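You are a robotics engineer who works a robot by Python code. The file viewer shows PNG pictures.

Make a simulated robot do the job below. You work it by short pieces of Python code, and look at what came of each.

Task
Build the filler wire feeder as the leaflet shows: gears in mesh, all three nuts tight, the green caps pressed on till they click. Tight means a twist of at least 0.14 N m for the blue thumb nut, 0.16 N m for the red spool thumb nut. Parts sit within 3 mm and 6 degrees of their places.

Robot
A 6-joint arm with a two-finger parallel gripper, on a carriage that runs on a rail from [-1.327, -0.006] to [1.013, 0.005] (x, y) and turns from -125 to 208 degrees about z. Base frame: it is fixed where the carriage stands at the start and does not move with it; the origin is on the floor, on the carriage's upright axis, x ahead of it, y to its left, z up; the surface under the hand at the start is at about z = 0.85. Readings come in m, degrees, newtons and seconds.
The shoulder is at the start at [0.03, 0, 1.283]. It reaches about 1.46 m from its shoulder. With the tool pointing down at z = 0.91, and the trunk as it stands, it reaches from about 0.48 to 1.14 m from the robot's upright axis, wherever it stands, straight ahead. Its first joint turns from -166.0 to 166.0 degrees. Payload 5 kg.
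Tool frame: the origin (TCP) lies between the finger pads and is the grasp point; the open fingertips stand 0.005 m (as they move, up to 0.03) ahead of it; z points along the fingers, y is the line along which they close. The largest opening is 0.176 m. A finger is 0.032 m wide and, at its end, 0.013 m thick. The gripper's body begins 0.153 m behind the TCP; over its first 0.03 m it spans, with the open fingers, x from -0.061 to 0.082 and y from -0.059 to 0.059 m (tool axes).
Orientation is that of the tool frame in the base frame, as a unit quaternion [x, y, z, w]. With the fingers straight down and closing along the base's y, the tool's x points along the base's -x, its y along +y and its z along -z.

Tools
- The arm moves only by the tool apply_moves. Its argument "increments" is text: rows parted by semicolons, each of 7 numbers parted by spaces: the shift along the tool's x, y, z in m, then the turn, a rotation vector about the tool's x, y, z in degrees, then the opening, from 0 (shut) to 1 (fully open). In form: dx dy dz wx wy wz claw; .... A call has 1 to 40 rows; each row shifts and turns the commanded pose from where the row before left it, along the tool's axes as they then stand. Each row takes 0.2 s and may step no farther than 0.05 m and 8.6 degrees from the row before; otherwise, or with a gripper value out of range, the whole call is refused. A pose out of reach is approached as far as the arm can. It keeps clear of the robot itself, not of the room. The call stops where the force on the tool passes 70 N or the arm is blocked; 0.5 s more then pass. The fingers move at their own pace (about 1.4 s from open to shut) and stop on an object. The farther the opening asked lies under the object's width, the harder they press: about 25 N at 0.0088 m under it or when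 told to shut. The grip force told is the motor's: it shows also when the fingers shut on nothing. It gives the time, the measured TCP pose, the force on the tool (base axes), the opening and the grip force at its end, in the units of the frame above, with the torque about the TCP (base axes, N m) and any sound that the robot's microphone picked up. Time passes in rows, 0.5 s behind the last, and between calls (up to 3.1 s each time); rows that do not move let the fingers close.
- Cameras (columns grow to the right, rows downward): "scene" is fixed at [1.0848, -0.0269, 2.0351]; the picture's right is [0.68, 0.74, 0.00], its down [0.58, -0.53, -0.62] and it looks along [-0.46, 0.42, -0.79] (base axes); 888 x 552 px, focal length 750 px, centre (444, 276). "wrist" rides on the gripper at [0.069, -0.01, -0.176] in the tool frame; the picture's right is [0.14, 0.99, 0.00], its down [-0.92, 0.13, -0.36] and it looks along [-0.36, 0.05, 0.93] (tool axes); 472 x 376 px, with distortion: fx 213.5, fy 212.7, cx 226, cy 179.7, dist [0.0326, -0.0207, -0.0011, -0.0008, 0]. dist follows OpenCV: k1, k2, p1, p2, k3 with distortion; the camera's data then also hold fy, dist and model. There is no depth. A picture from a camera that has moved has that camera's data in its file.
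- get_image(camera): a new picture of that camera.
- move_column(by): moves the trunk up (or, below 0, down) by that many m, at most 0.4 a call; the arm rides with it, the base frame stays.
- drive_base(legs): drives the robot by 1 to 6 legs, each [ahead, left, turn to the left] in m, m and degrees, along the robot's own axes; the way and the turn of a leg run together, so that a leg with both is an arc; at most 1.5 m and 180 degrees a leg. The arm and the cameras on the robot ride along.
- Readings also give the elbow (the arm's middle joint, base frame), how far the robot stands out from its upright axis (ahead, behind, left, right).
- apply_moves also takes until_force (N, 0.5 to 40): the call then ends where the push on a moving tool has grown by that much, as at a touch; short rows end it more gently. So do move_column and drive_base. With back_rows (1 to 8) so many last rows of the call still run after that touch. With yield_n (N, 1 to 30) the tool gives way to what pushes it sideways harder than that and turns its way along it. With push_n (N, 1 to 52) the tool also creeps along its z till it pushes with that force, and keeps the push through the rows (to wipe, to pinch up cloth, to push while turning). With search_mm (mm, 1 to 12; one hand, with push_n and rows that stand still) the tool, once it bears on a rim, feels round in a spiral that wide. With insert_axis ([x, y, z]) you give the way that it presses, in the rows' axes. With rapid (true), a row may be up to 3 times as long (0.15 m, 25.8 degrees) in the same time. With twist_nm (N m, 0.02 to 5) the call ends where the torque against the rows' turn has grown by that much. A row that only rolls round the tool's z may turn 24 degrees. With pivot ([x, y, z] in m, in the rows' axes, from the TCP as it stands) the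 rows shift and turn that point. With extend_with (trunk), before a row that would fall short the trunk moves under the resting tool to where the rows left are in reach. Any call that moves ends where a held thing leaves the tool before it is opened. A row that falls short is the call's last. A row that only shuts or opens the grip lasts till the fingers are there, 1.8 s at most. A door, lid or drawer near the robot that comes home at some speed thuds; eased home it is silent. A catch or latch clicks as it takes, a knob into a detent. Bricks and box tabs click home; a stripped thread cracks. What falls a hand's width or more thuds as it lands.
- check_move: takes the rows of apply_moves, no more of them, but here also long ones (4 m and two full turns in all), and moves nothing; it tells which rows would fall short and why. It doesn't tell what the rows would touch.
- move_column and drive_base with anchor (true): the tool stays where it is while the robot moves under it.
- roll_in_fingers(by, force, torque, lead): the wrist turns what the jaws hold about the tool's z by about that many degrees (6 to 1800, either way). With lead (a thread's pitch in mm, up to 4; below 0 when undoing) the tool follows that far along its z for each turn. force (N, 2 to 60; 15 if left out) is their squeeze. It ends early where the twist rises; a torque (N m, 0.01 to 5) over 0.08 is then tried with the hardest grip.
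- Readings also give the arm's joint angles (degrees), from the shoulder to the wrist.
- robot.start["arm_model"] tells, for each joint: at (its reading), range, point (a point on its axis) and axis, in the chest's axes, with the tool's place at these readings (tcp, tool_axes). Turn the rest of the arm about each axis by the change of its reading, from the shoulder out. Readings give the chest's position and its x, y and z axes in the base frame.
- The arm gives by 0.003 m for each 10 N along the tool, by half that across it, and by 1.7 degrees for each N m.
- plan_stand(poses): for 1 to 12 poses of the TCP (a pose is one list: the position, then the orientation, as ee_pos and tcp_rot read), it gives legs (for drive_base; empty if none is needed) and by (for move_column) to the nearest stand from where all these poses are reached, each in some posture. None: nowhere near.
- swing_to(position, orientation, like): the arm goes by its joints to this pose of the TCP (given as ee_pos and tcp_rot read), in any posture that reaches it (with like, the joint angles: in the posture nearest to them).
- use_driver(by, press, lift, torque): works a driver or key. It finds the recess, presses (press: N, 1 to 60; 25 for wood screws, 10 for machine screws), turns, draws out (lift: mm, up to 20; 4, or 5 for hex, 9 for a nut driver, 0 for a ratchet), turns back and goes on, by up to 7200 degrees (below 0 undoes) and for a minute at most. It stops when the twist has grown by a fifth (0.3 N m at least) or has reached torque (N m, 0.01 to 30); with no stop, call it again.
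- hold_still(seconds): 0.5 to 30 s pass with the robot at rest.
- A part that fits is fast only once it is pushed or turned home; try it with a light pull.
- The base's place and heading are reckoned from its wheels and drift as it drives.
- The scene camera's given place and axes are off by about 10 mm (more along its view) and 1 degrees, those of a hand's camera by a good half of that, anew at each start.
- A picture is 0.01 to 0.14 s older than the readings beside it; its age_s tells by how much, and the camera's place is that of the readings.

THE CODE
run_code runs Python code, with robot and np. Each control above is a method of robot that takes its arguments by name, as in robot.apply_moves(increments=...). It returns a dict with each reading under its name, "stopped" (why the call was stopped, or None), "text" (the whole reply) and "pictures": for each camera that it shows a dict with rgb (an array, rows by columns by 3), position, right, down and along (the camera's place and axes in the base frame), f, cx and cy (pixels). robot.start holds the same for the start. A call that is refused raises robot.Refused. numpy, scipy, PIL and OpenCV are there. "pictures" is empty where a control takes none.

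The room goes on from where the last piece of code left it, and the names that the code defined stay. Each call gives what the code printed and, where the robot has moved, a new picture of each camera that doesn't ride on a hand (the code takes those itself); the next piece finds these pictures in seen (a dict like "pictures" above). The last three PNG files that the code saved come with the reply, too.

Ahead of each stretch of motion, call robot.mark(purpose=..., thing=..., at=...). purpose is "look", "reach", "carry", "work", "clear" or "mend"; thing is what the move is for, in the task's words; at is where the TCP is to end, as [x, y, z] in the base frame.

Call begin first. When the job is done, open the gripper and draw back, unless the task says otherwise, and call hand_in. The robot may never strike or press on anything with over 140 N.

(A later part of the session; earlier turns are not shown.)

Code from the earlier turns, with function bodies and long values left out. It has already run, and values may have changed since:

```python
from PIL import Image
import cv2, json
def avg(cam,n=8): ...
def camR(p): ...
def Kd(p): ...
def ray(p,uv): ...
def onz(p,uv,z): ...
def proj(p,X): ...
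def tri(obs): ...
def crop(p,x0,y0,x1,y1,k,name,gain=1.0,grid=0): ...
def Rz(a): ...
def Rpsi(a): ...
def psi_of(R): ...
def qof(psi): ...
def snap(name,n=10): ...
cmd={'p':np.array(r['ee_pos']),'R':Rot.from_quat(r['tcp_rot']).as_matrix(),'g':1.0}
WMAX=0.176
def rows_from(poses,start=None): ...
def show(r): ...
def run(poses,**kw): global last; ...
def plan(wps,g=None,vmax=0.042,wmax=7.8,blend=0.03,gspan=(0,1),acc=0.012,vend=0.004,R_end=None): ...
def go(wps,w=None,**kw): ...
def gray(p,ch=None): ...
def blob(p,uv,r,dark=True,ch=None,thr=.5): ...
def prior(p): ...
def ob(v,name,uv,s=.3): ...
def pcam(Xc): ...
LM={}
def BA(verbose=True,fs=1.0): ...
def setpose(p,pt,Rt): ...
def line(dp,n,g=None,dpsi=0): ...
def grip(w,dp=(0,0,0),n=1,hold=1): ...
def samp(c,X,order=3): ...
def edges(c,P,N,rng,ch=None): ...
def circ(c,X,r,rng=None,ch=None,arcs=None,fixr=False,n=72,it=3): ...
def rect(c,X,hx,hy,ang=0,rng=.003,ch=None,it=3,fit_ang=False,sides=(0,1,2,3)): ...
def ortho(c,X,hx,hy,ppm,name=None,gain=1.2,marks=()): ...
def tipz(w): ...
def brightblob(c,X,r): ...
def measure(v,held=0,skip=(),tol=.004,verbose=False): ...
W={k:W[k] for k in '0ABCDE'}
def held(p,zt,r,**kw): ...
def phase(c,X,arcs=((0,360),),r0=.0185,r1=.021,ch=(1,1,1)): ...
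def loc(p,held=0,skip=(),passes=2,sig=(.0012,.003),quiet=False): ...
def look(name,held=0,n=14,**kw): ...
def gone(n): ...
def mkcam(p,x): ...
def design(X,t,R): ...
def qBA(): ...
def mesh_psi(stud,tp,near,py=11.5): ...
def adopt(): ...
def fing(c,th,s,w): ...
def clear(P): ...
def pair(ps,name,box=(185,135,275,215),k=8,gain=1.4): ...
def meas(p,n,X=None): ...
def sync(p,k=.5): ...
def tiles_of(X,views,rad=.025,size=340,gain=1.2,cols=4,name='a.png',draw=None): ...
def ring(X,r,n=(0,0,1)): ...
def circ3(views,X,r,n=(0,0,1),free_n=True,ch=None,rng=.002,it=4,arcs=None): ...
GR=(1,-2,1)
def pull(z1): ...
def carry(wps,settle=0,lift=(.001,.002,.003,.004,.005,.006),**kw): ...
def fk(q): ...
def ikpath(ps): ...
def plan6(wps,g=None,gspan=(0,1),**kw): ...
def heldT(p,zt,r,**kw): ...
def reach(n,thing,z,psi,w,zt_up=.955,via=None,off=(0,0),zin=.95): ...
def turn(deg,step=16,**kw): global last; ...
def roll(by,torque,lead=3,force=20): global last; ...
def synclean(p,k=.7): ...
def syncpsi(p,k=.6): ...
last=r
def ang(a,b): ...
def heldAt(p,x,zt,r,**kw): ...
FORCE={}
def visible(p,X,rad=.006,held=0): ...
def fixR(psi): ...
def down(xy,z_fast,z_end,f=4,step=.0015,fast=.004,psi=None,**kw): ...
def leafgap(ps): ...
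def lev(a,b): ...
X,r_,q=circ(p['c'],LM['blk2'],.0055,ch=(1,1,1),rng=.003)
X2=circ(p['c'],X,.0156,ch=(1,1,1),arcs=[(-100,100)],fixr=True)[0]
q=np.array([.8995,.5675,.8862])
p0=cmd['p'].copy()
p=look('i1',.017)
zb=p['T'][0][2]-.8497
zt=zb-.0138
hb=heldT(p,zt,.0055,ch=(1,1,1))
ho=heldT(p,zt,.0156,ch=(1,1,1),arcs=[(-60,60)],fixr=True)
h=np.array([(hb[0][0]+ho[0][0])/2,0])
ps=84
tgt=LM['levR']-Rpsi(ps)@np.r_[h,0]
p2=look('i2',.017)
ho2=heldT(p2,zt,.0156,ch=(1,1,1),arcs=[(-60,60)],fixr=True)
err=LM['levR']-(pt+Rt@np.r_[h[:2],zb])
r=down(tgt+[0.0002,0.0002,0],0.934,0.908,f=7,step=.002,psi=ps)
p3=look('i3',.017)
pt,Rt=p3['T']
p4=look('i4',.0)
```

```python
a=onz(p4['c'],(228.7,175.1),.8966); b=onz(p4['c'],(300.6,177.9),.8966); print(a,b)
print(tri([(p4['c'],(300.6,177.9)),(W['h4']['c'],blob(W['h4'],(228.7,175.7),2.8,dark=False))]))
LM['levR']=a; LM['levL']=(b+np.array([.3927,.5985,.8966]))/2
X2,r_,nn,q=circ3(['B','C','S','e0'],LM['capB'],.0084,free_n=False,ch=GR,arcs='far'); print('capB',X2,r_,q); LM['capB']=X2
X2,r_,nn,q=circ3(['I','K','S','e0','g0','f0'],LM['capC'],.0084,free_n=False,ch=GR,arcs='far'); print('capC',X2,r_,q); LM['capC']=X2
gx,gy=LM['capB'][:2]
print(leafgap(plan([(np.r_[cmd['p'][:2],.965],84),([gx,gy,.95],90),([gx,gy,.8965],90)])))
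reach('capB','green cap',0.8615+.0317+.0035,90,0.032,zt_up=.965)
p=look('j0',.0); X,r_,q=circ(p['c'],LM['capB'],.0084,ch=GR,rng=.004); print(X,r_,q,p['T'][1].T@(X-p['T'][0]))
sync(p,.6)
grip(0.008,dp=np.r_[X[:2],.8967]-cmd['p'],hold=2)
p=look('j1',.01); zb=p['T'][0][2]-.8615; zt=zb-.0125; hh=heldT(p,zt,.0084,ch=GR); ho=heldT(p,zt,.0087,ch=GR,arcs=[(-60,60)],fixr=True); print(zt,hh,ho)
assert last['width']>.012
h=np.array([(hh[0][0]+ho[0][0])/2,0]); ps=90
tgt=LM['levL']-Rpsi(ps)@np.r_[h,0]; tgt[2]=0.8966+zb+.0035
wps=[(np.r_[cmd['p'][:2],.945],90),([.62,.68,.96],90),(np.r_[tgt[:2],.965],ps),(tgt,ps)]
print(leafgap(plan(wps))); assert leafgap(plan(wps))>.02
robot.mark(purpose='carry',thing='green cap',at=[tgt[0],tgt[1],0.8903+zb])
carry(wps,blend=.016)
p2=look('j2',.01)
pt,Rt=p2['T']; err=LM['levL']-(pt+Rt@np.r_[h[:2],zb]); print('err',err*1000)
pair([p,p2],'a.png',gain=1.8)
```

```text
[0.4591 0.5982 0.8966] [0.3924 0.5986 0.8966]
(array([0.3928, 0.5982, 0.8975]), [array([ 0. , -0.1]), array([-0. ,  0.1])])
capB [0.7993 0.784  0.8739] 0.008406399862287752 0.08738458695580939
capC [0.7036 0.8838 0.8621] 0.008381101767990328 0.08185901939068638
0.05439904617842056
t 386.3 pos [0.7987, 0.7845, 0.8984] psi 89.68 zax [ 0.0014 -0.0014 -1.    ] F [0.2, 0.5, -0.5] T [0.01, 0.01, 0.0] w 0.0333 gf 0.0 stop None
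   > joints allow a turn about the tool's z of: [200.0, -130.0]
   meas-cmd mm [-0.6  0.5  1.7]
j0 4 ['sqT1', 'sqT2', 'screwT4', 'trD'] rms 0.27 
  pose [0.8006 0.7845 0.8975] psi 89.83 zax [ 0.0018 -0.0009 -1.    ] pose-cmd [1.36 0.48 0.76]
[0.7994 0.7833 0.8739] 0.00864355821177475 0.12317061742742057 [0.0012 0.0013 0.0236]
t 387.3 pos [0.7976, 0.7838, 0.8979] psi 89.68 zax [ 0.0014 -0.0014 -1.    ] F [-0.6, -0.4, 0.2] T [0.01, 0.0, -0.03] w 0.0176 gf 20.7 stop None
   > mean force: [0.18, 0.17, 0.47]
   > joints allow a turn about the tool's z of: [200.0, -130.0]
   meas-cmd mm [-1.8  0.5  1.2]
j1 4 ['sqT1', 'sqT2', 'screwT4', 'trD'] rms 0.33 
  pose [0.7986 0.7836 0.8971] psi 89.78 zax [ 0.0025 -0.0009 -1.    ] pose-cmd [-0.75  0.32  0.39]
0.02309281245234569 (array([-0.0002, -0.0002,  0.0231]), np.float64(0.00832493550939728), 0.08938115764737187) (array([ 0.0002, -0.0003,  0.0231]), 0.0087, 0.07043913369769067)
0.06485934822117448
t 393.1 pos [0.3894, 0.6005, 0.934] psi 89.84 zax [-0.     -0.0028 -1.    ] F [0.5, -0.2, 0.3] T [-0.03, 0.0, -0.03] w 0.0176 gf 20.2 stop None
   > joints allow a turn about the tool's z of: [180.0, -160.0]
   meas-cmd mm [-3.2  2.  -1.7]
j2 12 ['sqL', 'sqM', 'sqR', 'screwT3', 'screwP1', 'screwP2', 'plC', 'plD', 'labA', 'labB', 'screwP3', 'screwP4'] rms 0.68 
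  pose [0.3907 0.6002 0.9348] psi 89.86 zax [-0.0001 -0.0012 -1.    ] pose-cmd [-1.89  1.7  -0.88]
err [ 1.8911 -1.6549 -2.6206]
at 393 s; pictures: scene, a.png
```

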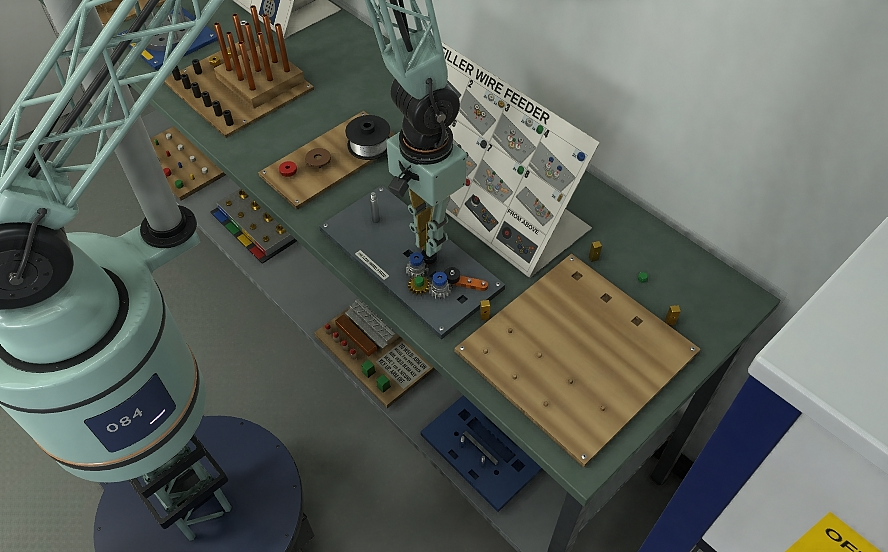

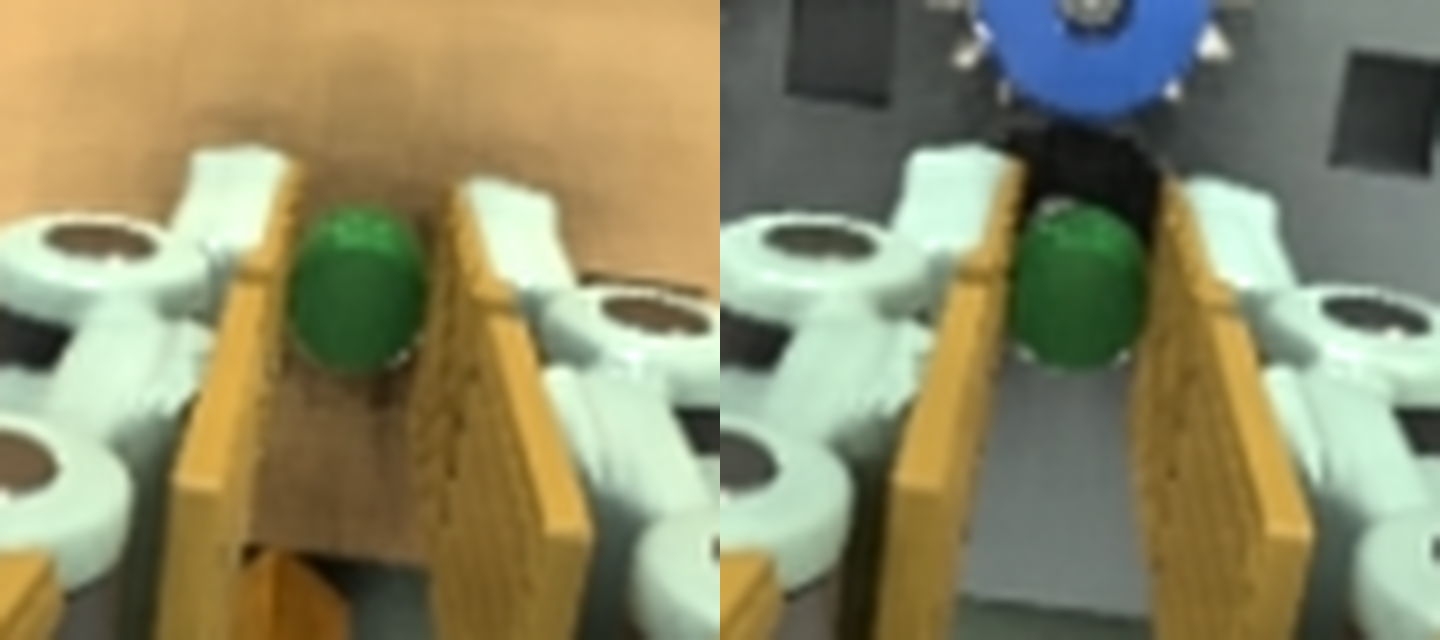

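```python
sync(p2,.75); syncpsi(p2,.8); cmd['g']=.004/WMAX
r=down(tgt,0.9348,0.9235,f=6,step=.001,psi=90)
p3=look('j3',.01); pt,Rt=p3['T']; print('cap bottom',pt+Rt@np.r_[h[:2],zb],LM['levL'])
```

```text
t 396.0 pos [0.3912, 0.5975, 0.9272] psi 89.84 zax [ 0.0028 -0.0028 -1.    ] F [0.6, -0.3, 1.4] T [0.02, -0.01, -0.05] w 0.0176 gf 21.1 stop stopped in row 12: the force on the tool changed by as much as was asked; the commanded pose now lies on the row's line, as far along as the tool got
   > joints allow a turn about the tool's z of: [190.0, -160.0]
   > stopped in row 12: the force on the tool changed by as much as was asked; the commanded pose now lies on the row's line, as far along as the tool got
   meas-cmd mm [-1.4 -1.   3.7]
   stop z 0.9272 0.9276
j3 12 ['sqL', 'sqM', 'sqR', 'screwT3', 'screwP1', 'screwP2', 'plC', 'plD', 'labA', 'labB', 'screwP3', 'screwP4'] rms 0.72 
  pose [0.3925 0.5972 0.9272] psi 89.83 zax [ 0.0007 -0.0014 -1.    ] pose-cmd [-0.05 -1.28 -0.16]
cap bottom [0.3926 0.5972 0.8916] [0.3926 0.5985 0.8966]
at 396 s; pictures: scene
```

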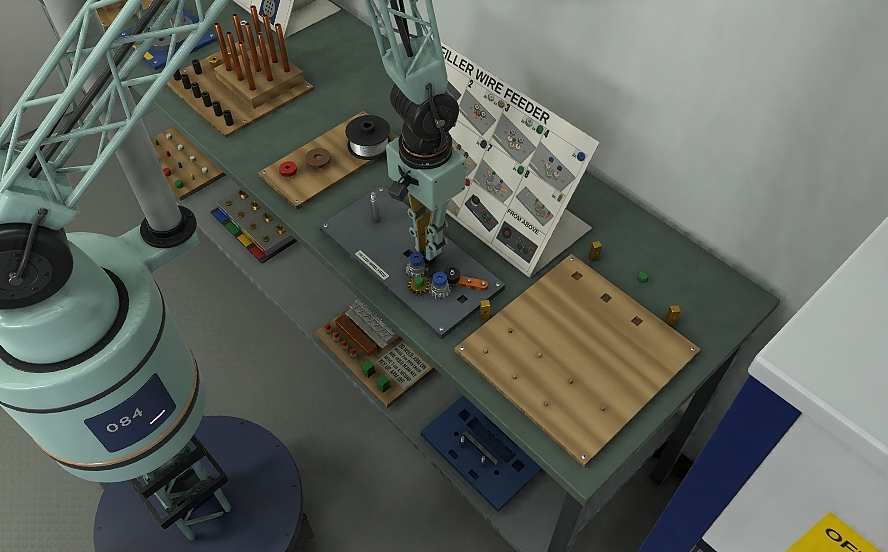

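```python
robot.mark(purpose='work',thing='green cap',at=[0.3926,0.598,0.925])
r=down(cmd['p']+[0,.0004,0],cmd['p'][2]-.002,cmd['p'][2]-.009,f=18,step=.001)
p4=look('j4',.01); pt,Rt=p4['T']; print('cap bottom if not slid',pt+Rt@np.r_[h[:2],zb])
pair([p3,p4],'a.png',gain=1.6)
```

```text
t 398.2 pos [0.392, 0.5973, 0.9258] psi 89.84 zax [ 0.0014 -0.0014 -1.    ] F [0.9, 0.2, 0.8] T [0.0, -0.04, 0.01] w 0.0176 gf 20.9 stop stopped in row 8: the force on the tool changed by as much as was asked; the commanded pose now lies on the row's line, as far along as the tool got
   > joints allow a turn about the tool's z of: [190.0, -160.0]
   > heard: snap
   > stopped in row 8: the force on the tool changed by as much as was asked; the commanded pose now lies on the row's line, as far along as the tool got
   meas-cmd mm [-0.6 -1.6  7.4]
   stop z 0.9258 0.9267
j4 12 ['sqL', 'sqM', 'sqR', 'screwT3', 'screwP1', 'screwP2', 'plC', 'plD', 'labA', 'labB', 'screwP3', 'screwP4'] rms 0.62 
  pose [0.393  0.5975 0.9258] psi 89.82 zax [ 0.0015 -0.0005 -1.    ] pose-cmd [ 0.41 -1.39 -0.48]
cap bottom if not slid [0.393  0.5975 0.8902]
at 398 s; pictures: scene, a.png
```

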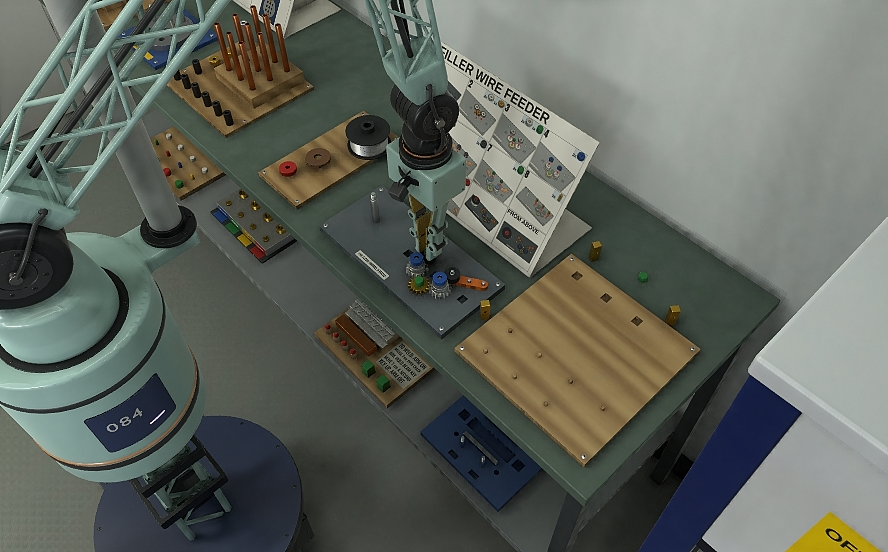

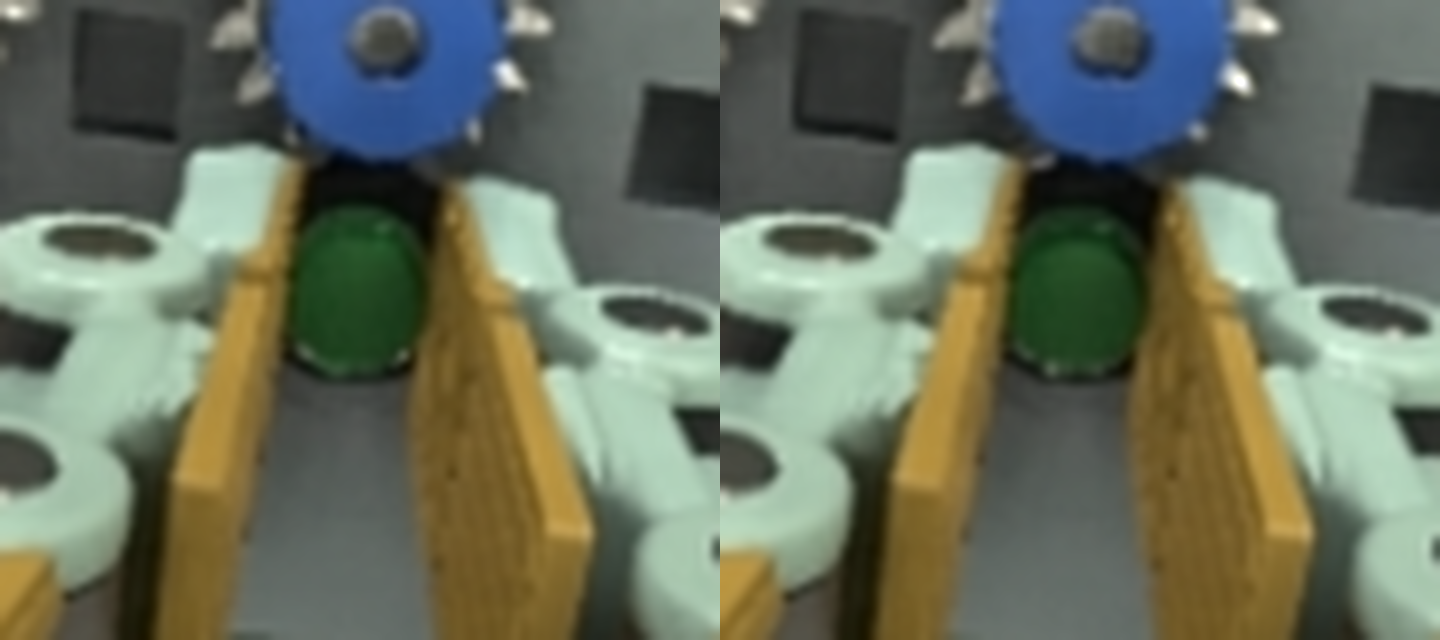

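```python
cmd['p'][2]=0.9258
r=pull(0.9271)
p5=look('j5',.01)
pair([p4,p5],'a.png',gain=1.6)
```

```text
t 399.1 pos [0.3927, 0.5983, 0.9252] psi 89.84 zax [ 0.0028 -0.0028 -1.    ] F [0.2, 0.3, -1.3] T [0.0, -0.01, -0.04] w 0.0176 gf 21.0 stop None
   > mean force: [0.17, 0.28, -1.25]
   > joints allow a turn about the tool's z of: [190.0, -160.0]
   meas-cmd mm [ 0.1 -0.6 -1.9]
j5 12 ['sqL', 'sqM', 'sqR', 'screwT3', 'screwP1', 'screwP2', 'plC', 'plD', 'labA', 'labB', 'screwP3', 'screwP4'] rms 0.62 
  pose [0.393  0.5977 0.9263] psi 89.82 zax [ 0.0012 -0.0023 -1.    ] pose-cmd [ 0.38 -1.17 -0.77]
at 399 s; pictures: scene, a.png
```

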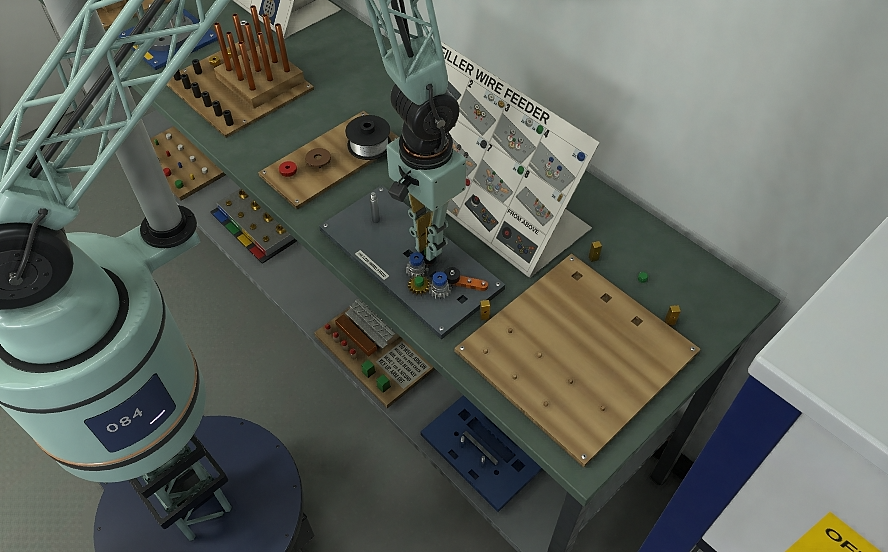

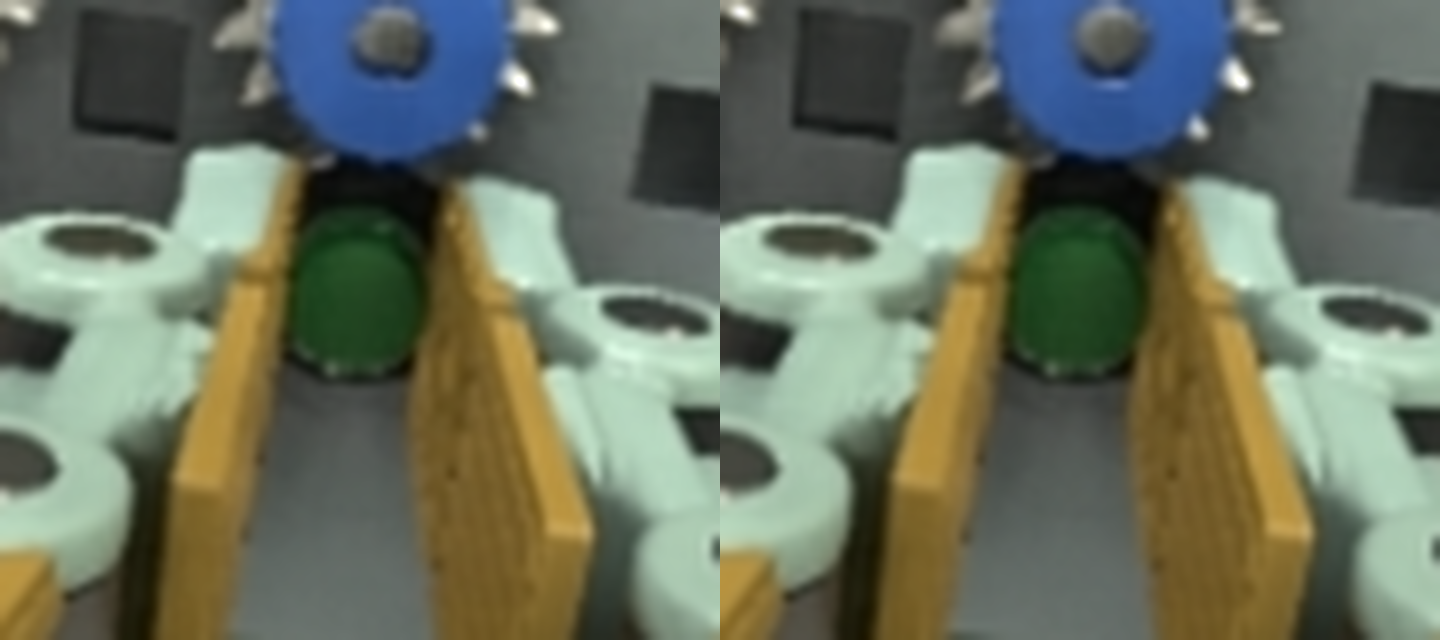

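```python
robot.mark(purpose='clear',thing='green cap',at=[0.393,0.598,0.965])
grip(0.03,dp=(0,0,-.0016))
p=look('j6',.01); sync(p,.5); syncpsi(p,.5)
gx,gy=LM['capC'][:2]; zc=0.8497+.0317+.0035
wps=[(np.r_[cmd['p'][:2],.966],90),([.66,.70,.96],90),([gx,gy,.94],90),([gx,gy,zc],90)]
print(leafgap(plan(wps,.032/WMAX))); assert leafgap(plan(wps,.032/WMAX))>.03
robot.mark(purpose='reach',thing='green cap',at=[gx,gy,zc])
go(wps,w=.032,blend=.026,vend=.003)
p=look('k0',.0); X,r_,q=circ(p['c'],LM['capC'],.0084,ch=GR,rng=.004); print(X,r_,q,p['T'][1].T@(X-p['T'][0]))
crop(p,0,0,472,376,3,'b.png',1.2,20)
```

```text
t 399.8 pos [0.393, 0.5977, 0.9247] psi 89.84 zax [ 0.0028 -0.0028 -1.    ] F [0.3, -0.2, 0.7] T [0.0, -0.01, 0.02] w 0.0294 gf 0.0 stop None
   > joints allow a turn about the tool's z of: [190.0, -160.0]
   meas-cmd mm [ 0.4 -1.2 -0.8]
j6 10 ['sqL', 'sqR', 'screwT3', 'screwP1', 'screwP2', 'plD', 'labA', 'labB', 'screwP3', 'screwP4'] rms 0.71 
  pose [0.393  0.5976 0.9246] psi 89.83 zax [ 0.0008 -0.0014 -1.    ] pose-cmd [ 0.38 -1.32 -0.86]
0.058969330809386836
t 404.1 pos [0.7022, 0.8842, 0.8829] psi 90.00 zax [ 0.0028 -0.0028 -1.    ] F [-0.4, 0.0, -0.2] T [-0.01, -0.02, 0.02] w 0.0317 gf 0.0 stop None
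   > joints allow a turn about the tool's z of: [200.0, -140.0]
   meas-cmd mm [-1.4  0.4 -2. ]
k0 6 ['sqT1', 'sqT2', 'sqT3', 'screwT2', 'screwT4', 'trD'] rms 0.35 
  pose [0.7031 0.884  0.8846] psi 90.15 zax [ 0.0006 -0.0024 -1.    ] pose-cmd [-0.54  0.21 -0.26]
[0.7037 0.8832 0.8621] 0.008750685907114525 0.22962433919985759 [ 0.0007 -0.0006  0.0225]
at 404 s; pictures: scene, b.png
```

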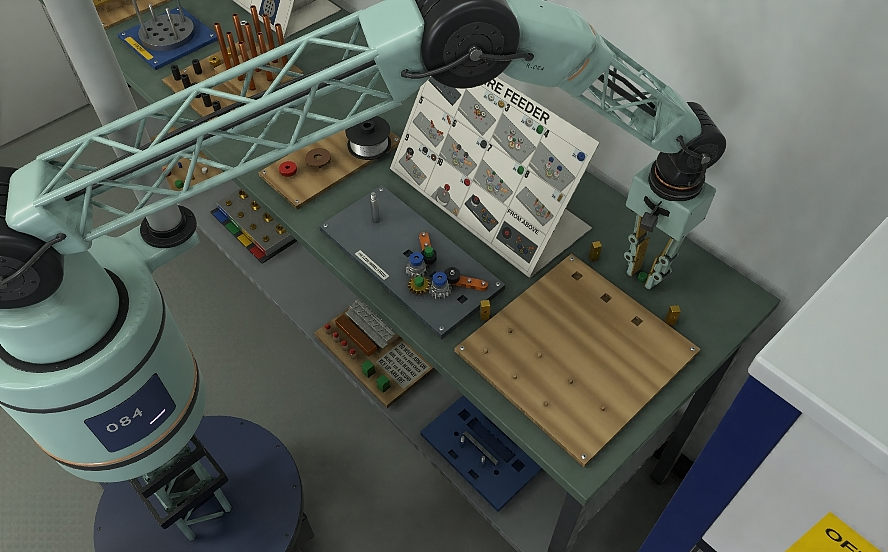

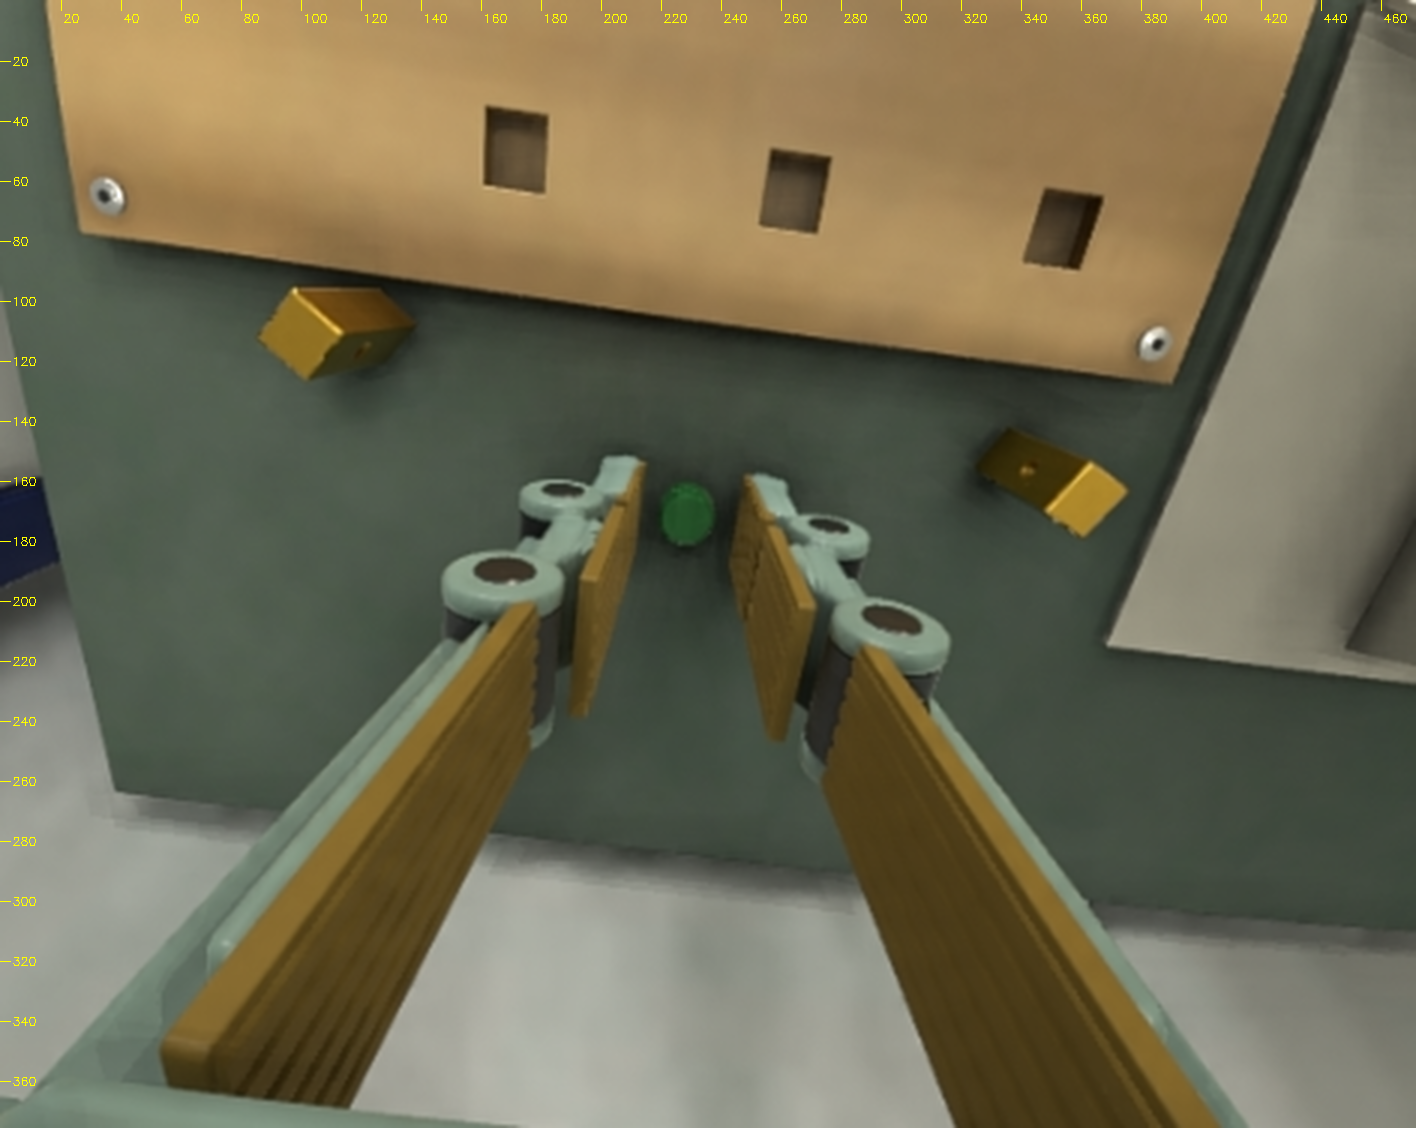

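```python
sync(p,.4); syncpsi(p,.4)
grip(0.006,hold=2)
p=look('k1',.01); zb=p['T'][0][2]-.8497; zt=zb-.0125; ho=heldT(p,zt,.0087,ch=GR,arcs=[(-60,60)],fixr=True); hc=p['T'][1].T@(LM['capC']-p['T'][0]); print(zt,ho,hc)
assert last['width']>.012
h=np.array([(hc[0]+ho[0][0])/2,0]); ps=90
tgt=LM['levR']-Rpsi(ps)@np.r_[h,0]; tgt[2]=0.8966+zb+.0035
wps=[(np.r_[cmd['p'][:2],.935],90),([.66,.70,.958],90),(np.r_[tgt[:2],.965],ps),(tgt,ps)]
print(leafgap(plan(wps))); assert leafgap(plan(wps))>.02
robot.mark(purpose='carry',thing='green cap',at=[tgt[0],tgt[1],0.8903+zb])
carry(wps,blend=.016)
p2=look('k2',.01)
pt,Rt=p2['T']; err=LM['levR']-(pt+Rt@np.r_[h[:2],zb]); print('err',err*1000)
assert np.linalg.norm(err[:2])<.003
sync(p2,.55); syncpsi(p2,.5)
r=down(tgt,cmd['p'][2]-.0005,0.8916+zb-.0035,f=6,step=.001,psi=90)
p3=look('k3',.01); pt,Rt=p3['T']; print('cap bottom',pt+Rt@np.r_[h[:2],zb],LM['levR'])
pair([p,p3],'a.png',gain=1.6)
```

```text
t 405.1 pos [0.7024, 0.884, 0.8831] psi 90.00 zax [ 0.0014 -0.0042 -1.    ] F [-0.3, 0.0, 0.0] T [0.01, -0.02, -0.02] w 0.0181 gf 24.7 stop None
   > mean force: [0.1, -0.1, 0.1]
   > joints allow a turn about the tool's z of: [200.0, -140.0]
   meas-cmd mm [-1.   0.1 -1.7]
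k1 6 ['sqT1', 'sqT2', 'sqT3', 'screwT2', 'screwT4', 'trD'] rms 0.38 
  pose [0.7033 0.8839 0.8849] psi 90.13 zax [ 0.0011 -0.003  -1.    ] pose-cmd [-0.13  0.04  0.13]
0.022719639376729783 (array([ 0.0001, -0.0003,  0.0227]), 0.0087, 0.10684896971849528) [ 0.0001 -0.0003  0.0228]
0.06607321450870024
t 410.7 pos [0.4577, 0.5978, 0.9333] psi 90.00 zax [ 0.0014 -0.0042 -1.    ] F [-0.2, 0.6, 0.2] T [-0.05, 0.01, 0.0] w 0.0181 gf 24.6 stop None
   > joints allow a turn about the tool's z of: [190.0, -150.0]
   meas-cmd mm [-1.4 -0.5 -2. ]
k2 8 ['sqL', 'sqR', 'screwT3', 'screwP1', 'plD', 'labA', 'labB', 'screwP4'] rms 0.44 
  pose [0.4581 0.5976 0.9334] psi 90.05 zax [ 0.0002 -0.0017 -1.    ] pose-cmd [-0.97 -0.72 -1.94]
err [ 0.9645  0.7847 -1.5606]
t 413.7 pos [0.4583, 0.5994, 0.9266] psi 90.00 zax [ 0.0028 -0.0028 -1.    ] F [-0.1, -0.2, 1.9] T [0.01, -0.02, 0.01] w 0.0181 gf 24.7 stop stopped in row 12: the force on the tool changed by as much as was asked; the commanded pose now lies on the row's line, as far along as the tool got
   > joints allow a turn about the tool's z of: [190.0, -150.0]
   > stopped in row 12: the force on the tool changed by as much as was asked; the commanded pose now lies on the row's line, as far along as the tool got
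   meas-cmd mm [-0.8  1.1  3.3]
   stop z 0.9266 0.9269
k3 9 ['sqL', 'sqM', 'sqR', 'screwT3', 'screwP1', 'plD', 'labA', 'labB', 'screwP4'] rms 0.64 
  pose [0.46   0.5987 0.9268] psi 90.08 zax [ 0.     -0.0021 -1.    ] pose-cmd [0.95 0.41 0.02]
cap bottom [0.46   0.5986 0.8915] [0.4591 0.5982 0.8966]
at 414 s; pictures: scene, a.png
```

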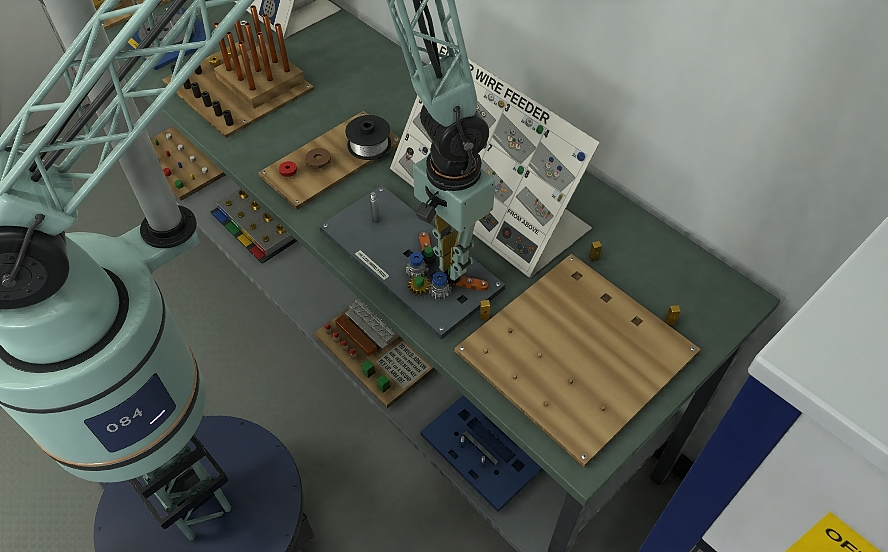

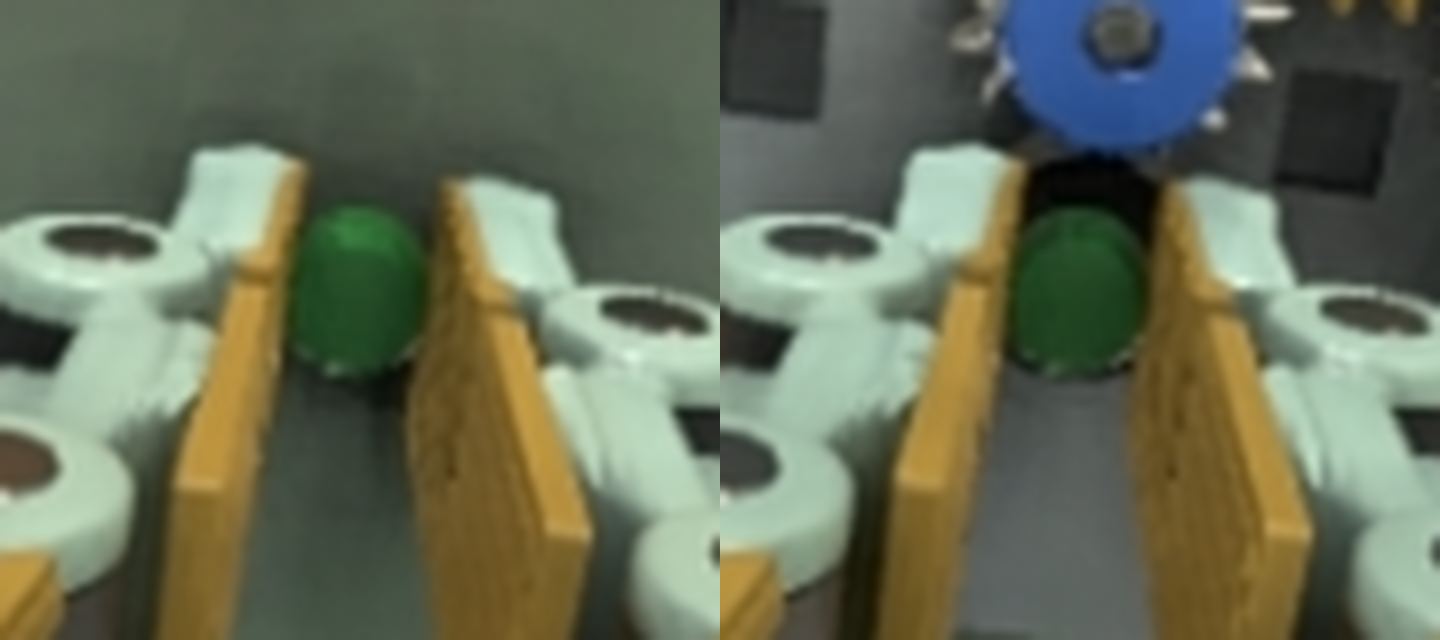

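```python
robot.mark(purpose='work',thing='green cap',at=[0.4595,0.5984,0.9254])
r=down(cmd['p']+[-.0003,0,0],cmd['p'][2]-.002,cmd['p'][2]-.009,f=18,step=.001)
p4=look('k4',.01); pt,Rt=p4['T']; print('cap bottom if not slid',pt+Rt@np.r_[h[:2],zb])
assert 'snap' in r['text']
if r['stopped']: cmd['p'][2]=pt[2]
r=pull(pt[2]+(.0013 if r['stopped'] else .0005))
p5=look('k5',.01)
pair([p4,p5],'a.png',gain=1.6)
```

```text
t 416.1 pos [0.458, 0.5989, 0.9264] psi 90.16 zax [-0.0014 -0.0042 -1.    ] F [-1.7, -1.6, 1.3] T [-0.07, 0.08, 0.0] w 0.0181 gf 24.4 stop stopped in row 8: the force on the tool changed by as much as was asked; the commanded pose now lies on the row's line, as far along as the tool got
   > joints allow a turn about the tool's z of: [190.0, -150.0]
   > heard: snap
   > stopped in row 8: the force on the tool changed by as much as was asked; the commanded pose now lies on the row's line, as far along as the tool got
   meas-cmd mm [-0.8  0.6  8.7]
   stop z 0.9264 0.9257
k4 9 ['sqL', 'sqM', 'sqR', 'screwT3', 'screwP1', 'plD', 'labA', 'labB', 'screwP4'] rms 0.56 
  pose [0.4598 0.5989 0.9255] psi 90.09 zax [-0.001  -0.0026 -1.    ] pose-cmd [ 1.02  0.64 -0.5 ]
cap bottom if not slid [0.4598 0.5988 0.8903]
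t 416.9 pos [0.4589, 0.5994, 0.9253] psi 90.00 zax [ 0.     -0.0028 -1.    ] F [0.0, 0.5, -2.1] T [-0.05, -0.01, 0.04] w 0.0181 gf 24.8 stop None
   > mean force: [-0.47, -0.62, -1.1]
   > joints allow a turn about the tool's z of: [190.0, -150.0]
   meas-cmd mm [ 0.1  1.1 -1.5]
k5 9 ['sqL', 'sqM', 'sqR', 'screwT3', 'screwP1', 'plD', 'labA', 'labB', 'screwP4'] rms 0.63 
  pose [0.4598 0.599  0.9261] psi 90.06 zax [-0.0003 -0.0017 -1.    ] pose-cmd [ 0.99  0.66 -0.71]
at 417 s; pictures: scene, a.png
```

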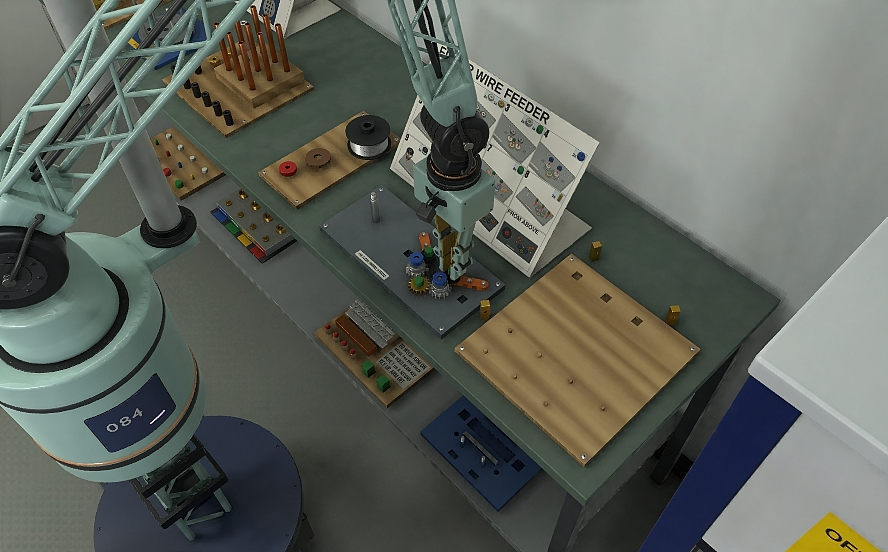

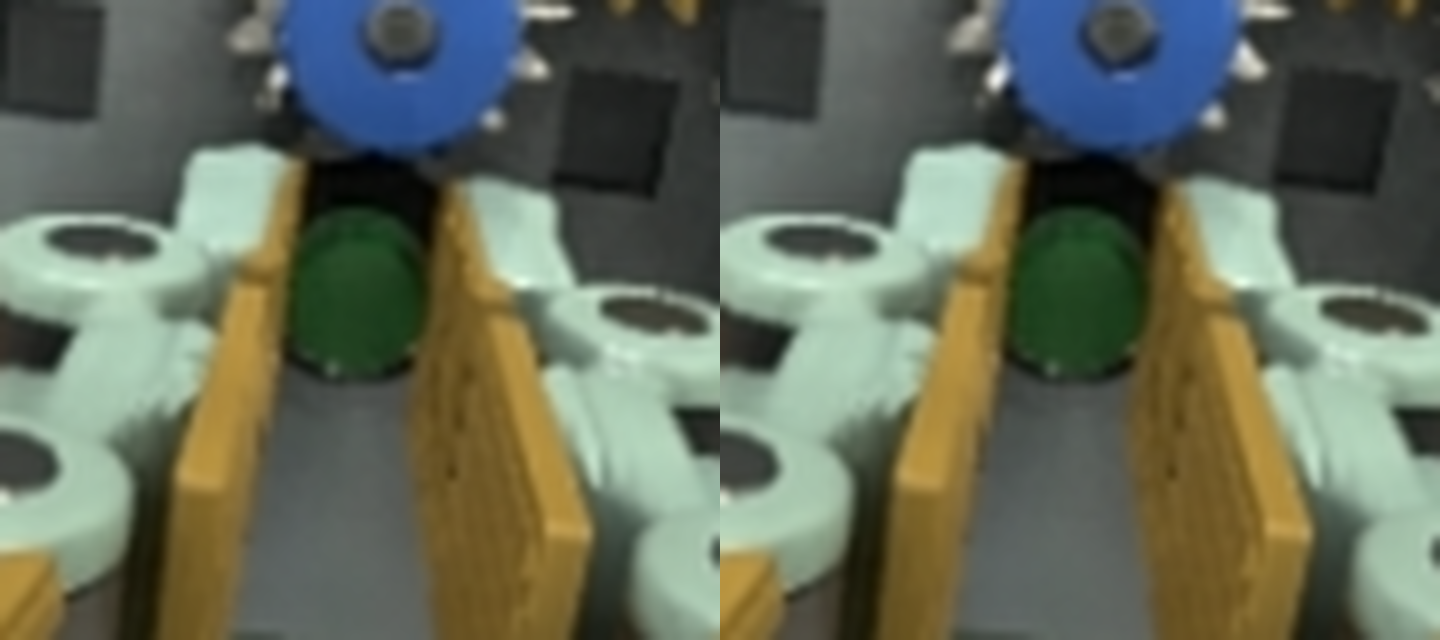

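```python
robot.mark(purpose='clear',thing='green cap',at=[0.4595,0.5985,0.965])
grip(0.03,dp=(0,0,-.0014))
p=look('k6',.01); sync(p,.6); syncpsi(p,.5)
GC={'g2':{'k0':[(361,153),(375.2,163),(360.3,178.3),(347.5,168.3)],'I':[(71.3,201.5),(73,188.5),(92,193),(89.7,206.5)]},
'g3':{'k0':[(97.5,95.7),(113.7,111.3),(102,126),(85.7,111.7)],'S':[(66,131.3),(83,146.3),(73,156.5),(56,141.5)]},
'g1':{'V':[(275.5,61.3),(290.5,59.3),(292.3,78.7),(277,81)],'L':[(140.5,72.5),(159,76.3),(158.7,99.3),(140,95.5)],'f0':[(351.5,11.5),(369.3,19),(356,45.5),(339,38)]}}
GD={}
def boxlines(X,hx,hy,a,H):
    U=Rz(a); c=[X+U@[sx*hx,sy*hy,0] for sx,sy in[(1,1),(-1,1),(-1,-1),(1,-1),(1,1)]]
    return [np.array(c),np.array(c)-[0,0,H]]+[np.array([q,q-[0,0,H]]) for q in c[:4]]
for n,d in GC.items():
    X,res=tri([(W[v]['c'],np.mean(c,0)) for v,c in d.items()]); out=[]
    for v,c in d.items():
        P=onz(W[v]['c'],c,X[2]); e=[P[(i+1)%4]-P[i] for i in range(4)]
        e0=(e[0]-e[2])/2; e1=(e[1]-e[3])/2
        if np.linalg.norm(e0)>np.linalg.norm(e1): e0,e1=e1,e0
        a=(ang([0,0,0],e0))%180
        Y,hh,a2,q=rect(W[v]['c'],X,.007,.008,a,rng=.002,fit_ang=True)
        print(n,v,'picked',np.round([np.linalg.norm(e0)*1000,np.linalg.norm(e1)*1000,a],1),'fit',Y,hh*2000,round(a2,1),round(q,2)); out.append((Y,a2))
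    X,res=tri([(W[v]['c'],proj(W[v]['c'],o[0])) for v,o in zip(d,out)]); GD[n]=(X,np.mean([o[1] for o in out])); print('  ',X,res)
print('holes',tri([(W['k0']['c'],(341.8,156)),(W['I']['c'],(94,182.5))]),tri([(W['S']['c'],(88.7,134.2)),(W['e0']['c'],(33,207.3))]),tri([(W['f0']['c'],(331.5,34)),(W['b0']['c'],(153.7,294.7))]))
for (n,vs),f in zip({'g1':['L','f0','b0','I'],'g2':['k0','I','K','scene'],'g3':['k0','S','e0','g0']}.items(),'abc'):
    X,a=GD[n]; tiles_of(X-[0,0,.02],vs,rad=.035,gain=1.7,name=f+'.png',draw=boxlines(X,.007,.008,a,X[2]-.8497))
```

```text
t 417.8 pos [0.459, 0.5987, 0.9256] psi 90.00 zax [ 0.     -0.0028 -1.    ] F [-0.6, -0.2, -0.1] T [-0.02, 0.02, 0.01] w 0.0296 gf 0.0 stop None
   > joints allow a turn about the tool's z of: [190.0, -150.0]
   meas-cmd mm [0.2 0.4 0.2]
k6 8 ['sqL', 'sqR', 'screwT3', 'screwP1', 'plD', 'labA', 'labB', 'screwP4'] rms 0.54 
  pose [0.4598 0.599  0.9246] psi 90.06 zax [-0.0002 -0.0011 -1.    ] pose-cmd [ 1.01  0.65 -0.86]
g2 k0 picked [ 14.5  14.7 154. ] fit [0.6035 0.853  0.8948] [13.8089 16.0164] 154.0 0.05
g2 I picked [ 14.   16.  153.2] fit [0.6039 0.8532 0.8948] [14.0485 15.9595] 154.5 0.06
   [0.6039 0.8529 0.8953] [array([-0.1, -0.1]), array([-0.1,  0.1])]
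g3 k0 picked [ 13.8  15.1 140.7] fit [0.8031 0.8396 0.8948] [13.9008 15.8329] 143.4 0.05
g3 S picked [ 13.   15.7 140.4] fit [0.8025 0.8399 0.8948] [14.0161 15.4621] 142.5 0.05
   [0.8027 0.8395 0.8954] [array([ 0., -0.]), array([-0., -0.])]
g1 V picked [ 13.3  15.7 140.7] fit [0.5552 0.5916 0.8949] [13.0422 14.8513] 144.8 0.06
g1 L picked [ 13.8  15.9 147.3] fit [0.5554 0.5918 0.8949] [13.6723 15.8462] 145.5 0.09
g1 f0 picked [ 13.2  15.9 146.6] fit [0.5553 0.5916 0.8949] [12.9315 15.9728] 145.3 0.07
   [0.5553 0.5917 0.8948] [array([ 0. , -0.1]), array([ 0. , -0.2]), array([-0. ,  0.1])]
holes (array([0.6105, 0.8507, 0.8758]), [array([0.1, 0.1]), array([ 0. , -0.1])]) (array([0.8082, 0.8359, 0.8758]), [array([0.2, 0.2]), array([-0.2, -0.1])]) (array([0.5618, 0.5883, 0.8769]), [array([ 0.5, -1.1]), array([-0.4, -0.4])])
at 418 s; pictures: scene, a.png, b.png, c.png
```

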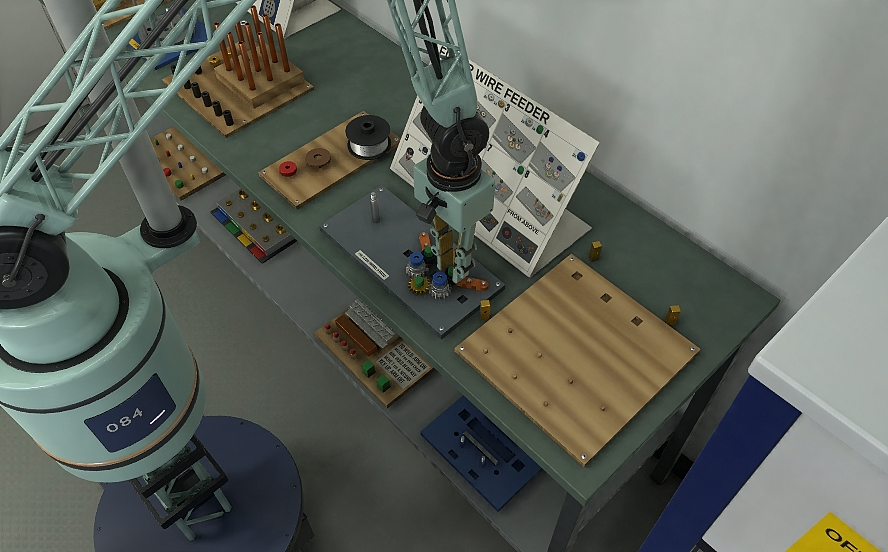

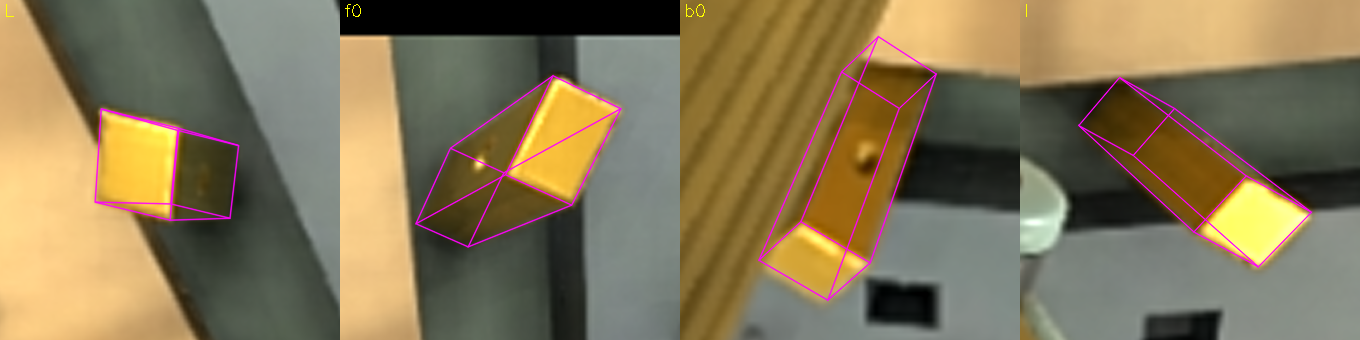

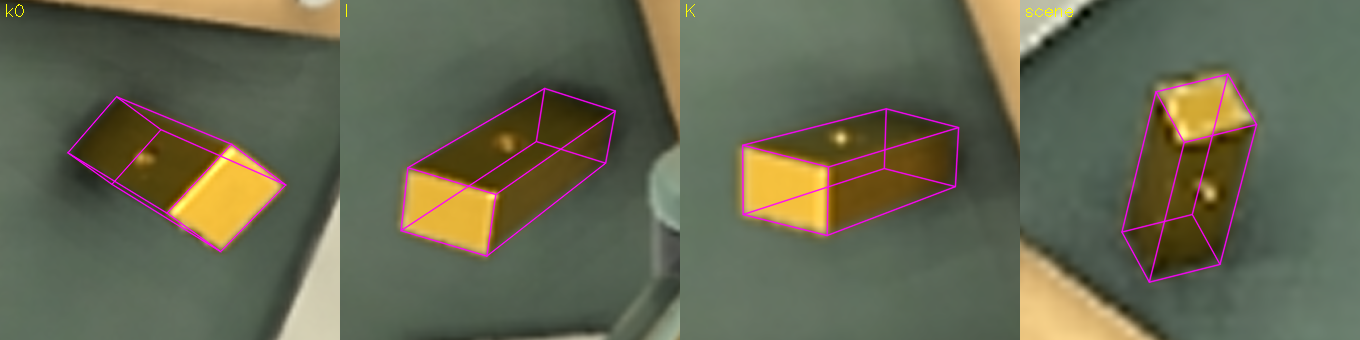

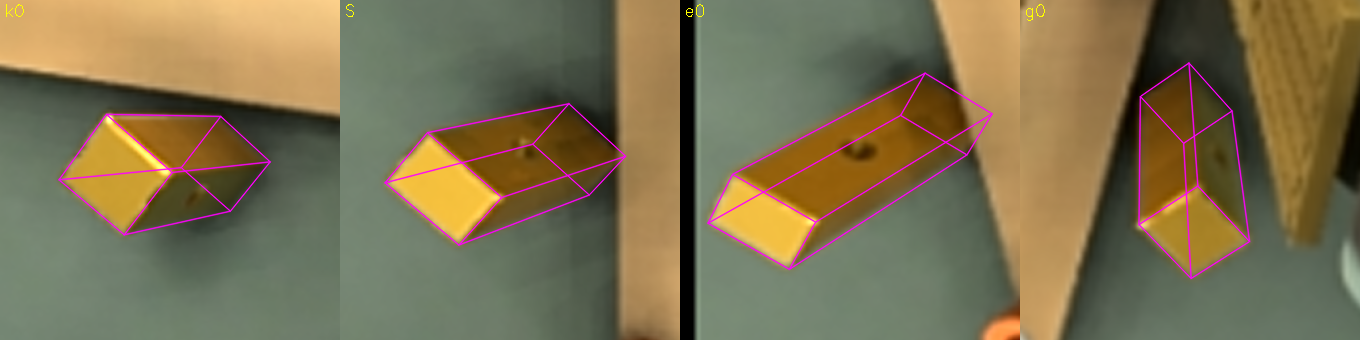

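```python
def face(v,n,side):
    X,a=GD[n]; U=Rz(a); c=W[v]['c']; ys=np.linspace(-.009,.009,180); zs=np.linspace(.897,.849,480); gy_,gz=np.meshgrid(ys,zs)
    P=np.array([X[0],X[1],0])+U[:,0]*side*.007+gy_[...,None]*U[:,1]+gz[...,None]*np.array([0,0,1.])
    im=np.clip(samp(c,P)*2,0,255).astype(np.uint8).copy(); cv2.putText(im,v+n+('+' if side>0 else '-'),(3,16),0,.55,(255,255,255),1); return im
Image.fromarray(np.hstack([face('e0','g3',-1),face('b0','g1',-1),face('k0','g2',-1),face('g0','g2',-1),face('k0','g3',1),face('h2','g1',1),face('P','g1',1),face('i4','g1',1)])).save('a.png')
LM['g1']=GD['g1'][0]; a=GD['g1'][1]
reach('g1','brass wire guide',0.9167,a,0.03,zt_up=.962,zin=.96)
p=look('l0',.0)
Y,hh,a2,q=rect(p['c'],LM['g1'],.007,.008,a,rng=.003,fit_ang=True); print(Y,hh*2000,a2,q,p['T'][1].T@(Y-p['T'][0]))
crop(p,130,90,330,250,6,'b.png',1.5,10)
```

```text
t 420.8 pos [0.5563, 0.5938, 0.9169] psi 145.09 zax [ 0.0013 -0.0025 -1.    ] F [0.5, 0.2, -0.5] T [-0.01, 0.0, -0.01] w 0.0296 gf 0.1 stop None
   > joints allow a turn about the tool's z of: [250.0, -90.0]
   meas-cmd mm [1.  2.1 0.2]
l0 5 ['sqT1', 'screwT3', 'screwT4', 'screwP1', 'plD'] rms 0.47 
  pose [0.5563 0.5932 0.9166] psi 145.12 zax [ 0.0007 -0.0027 -1.    ] pose-cmd [ 0.98  1.52 -0.14]
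[0.5549 0.5919 0.8948] [14.5406 15.6816] 144.70847003143365 0.10141058906211396 [-0.0004  0.0018  0.0217]
at 421 s; pictures: scene, a.png, b.png
```

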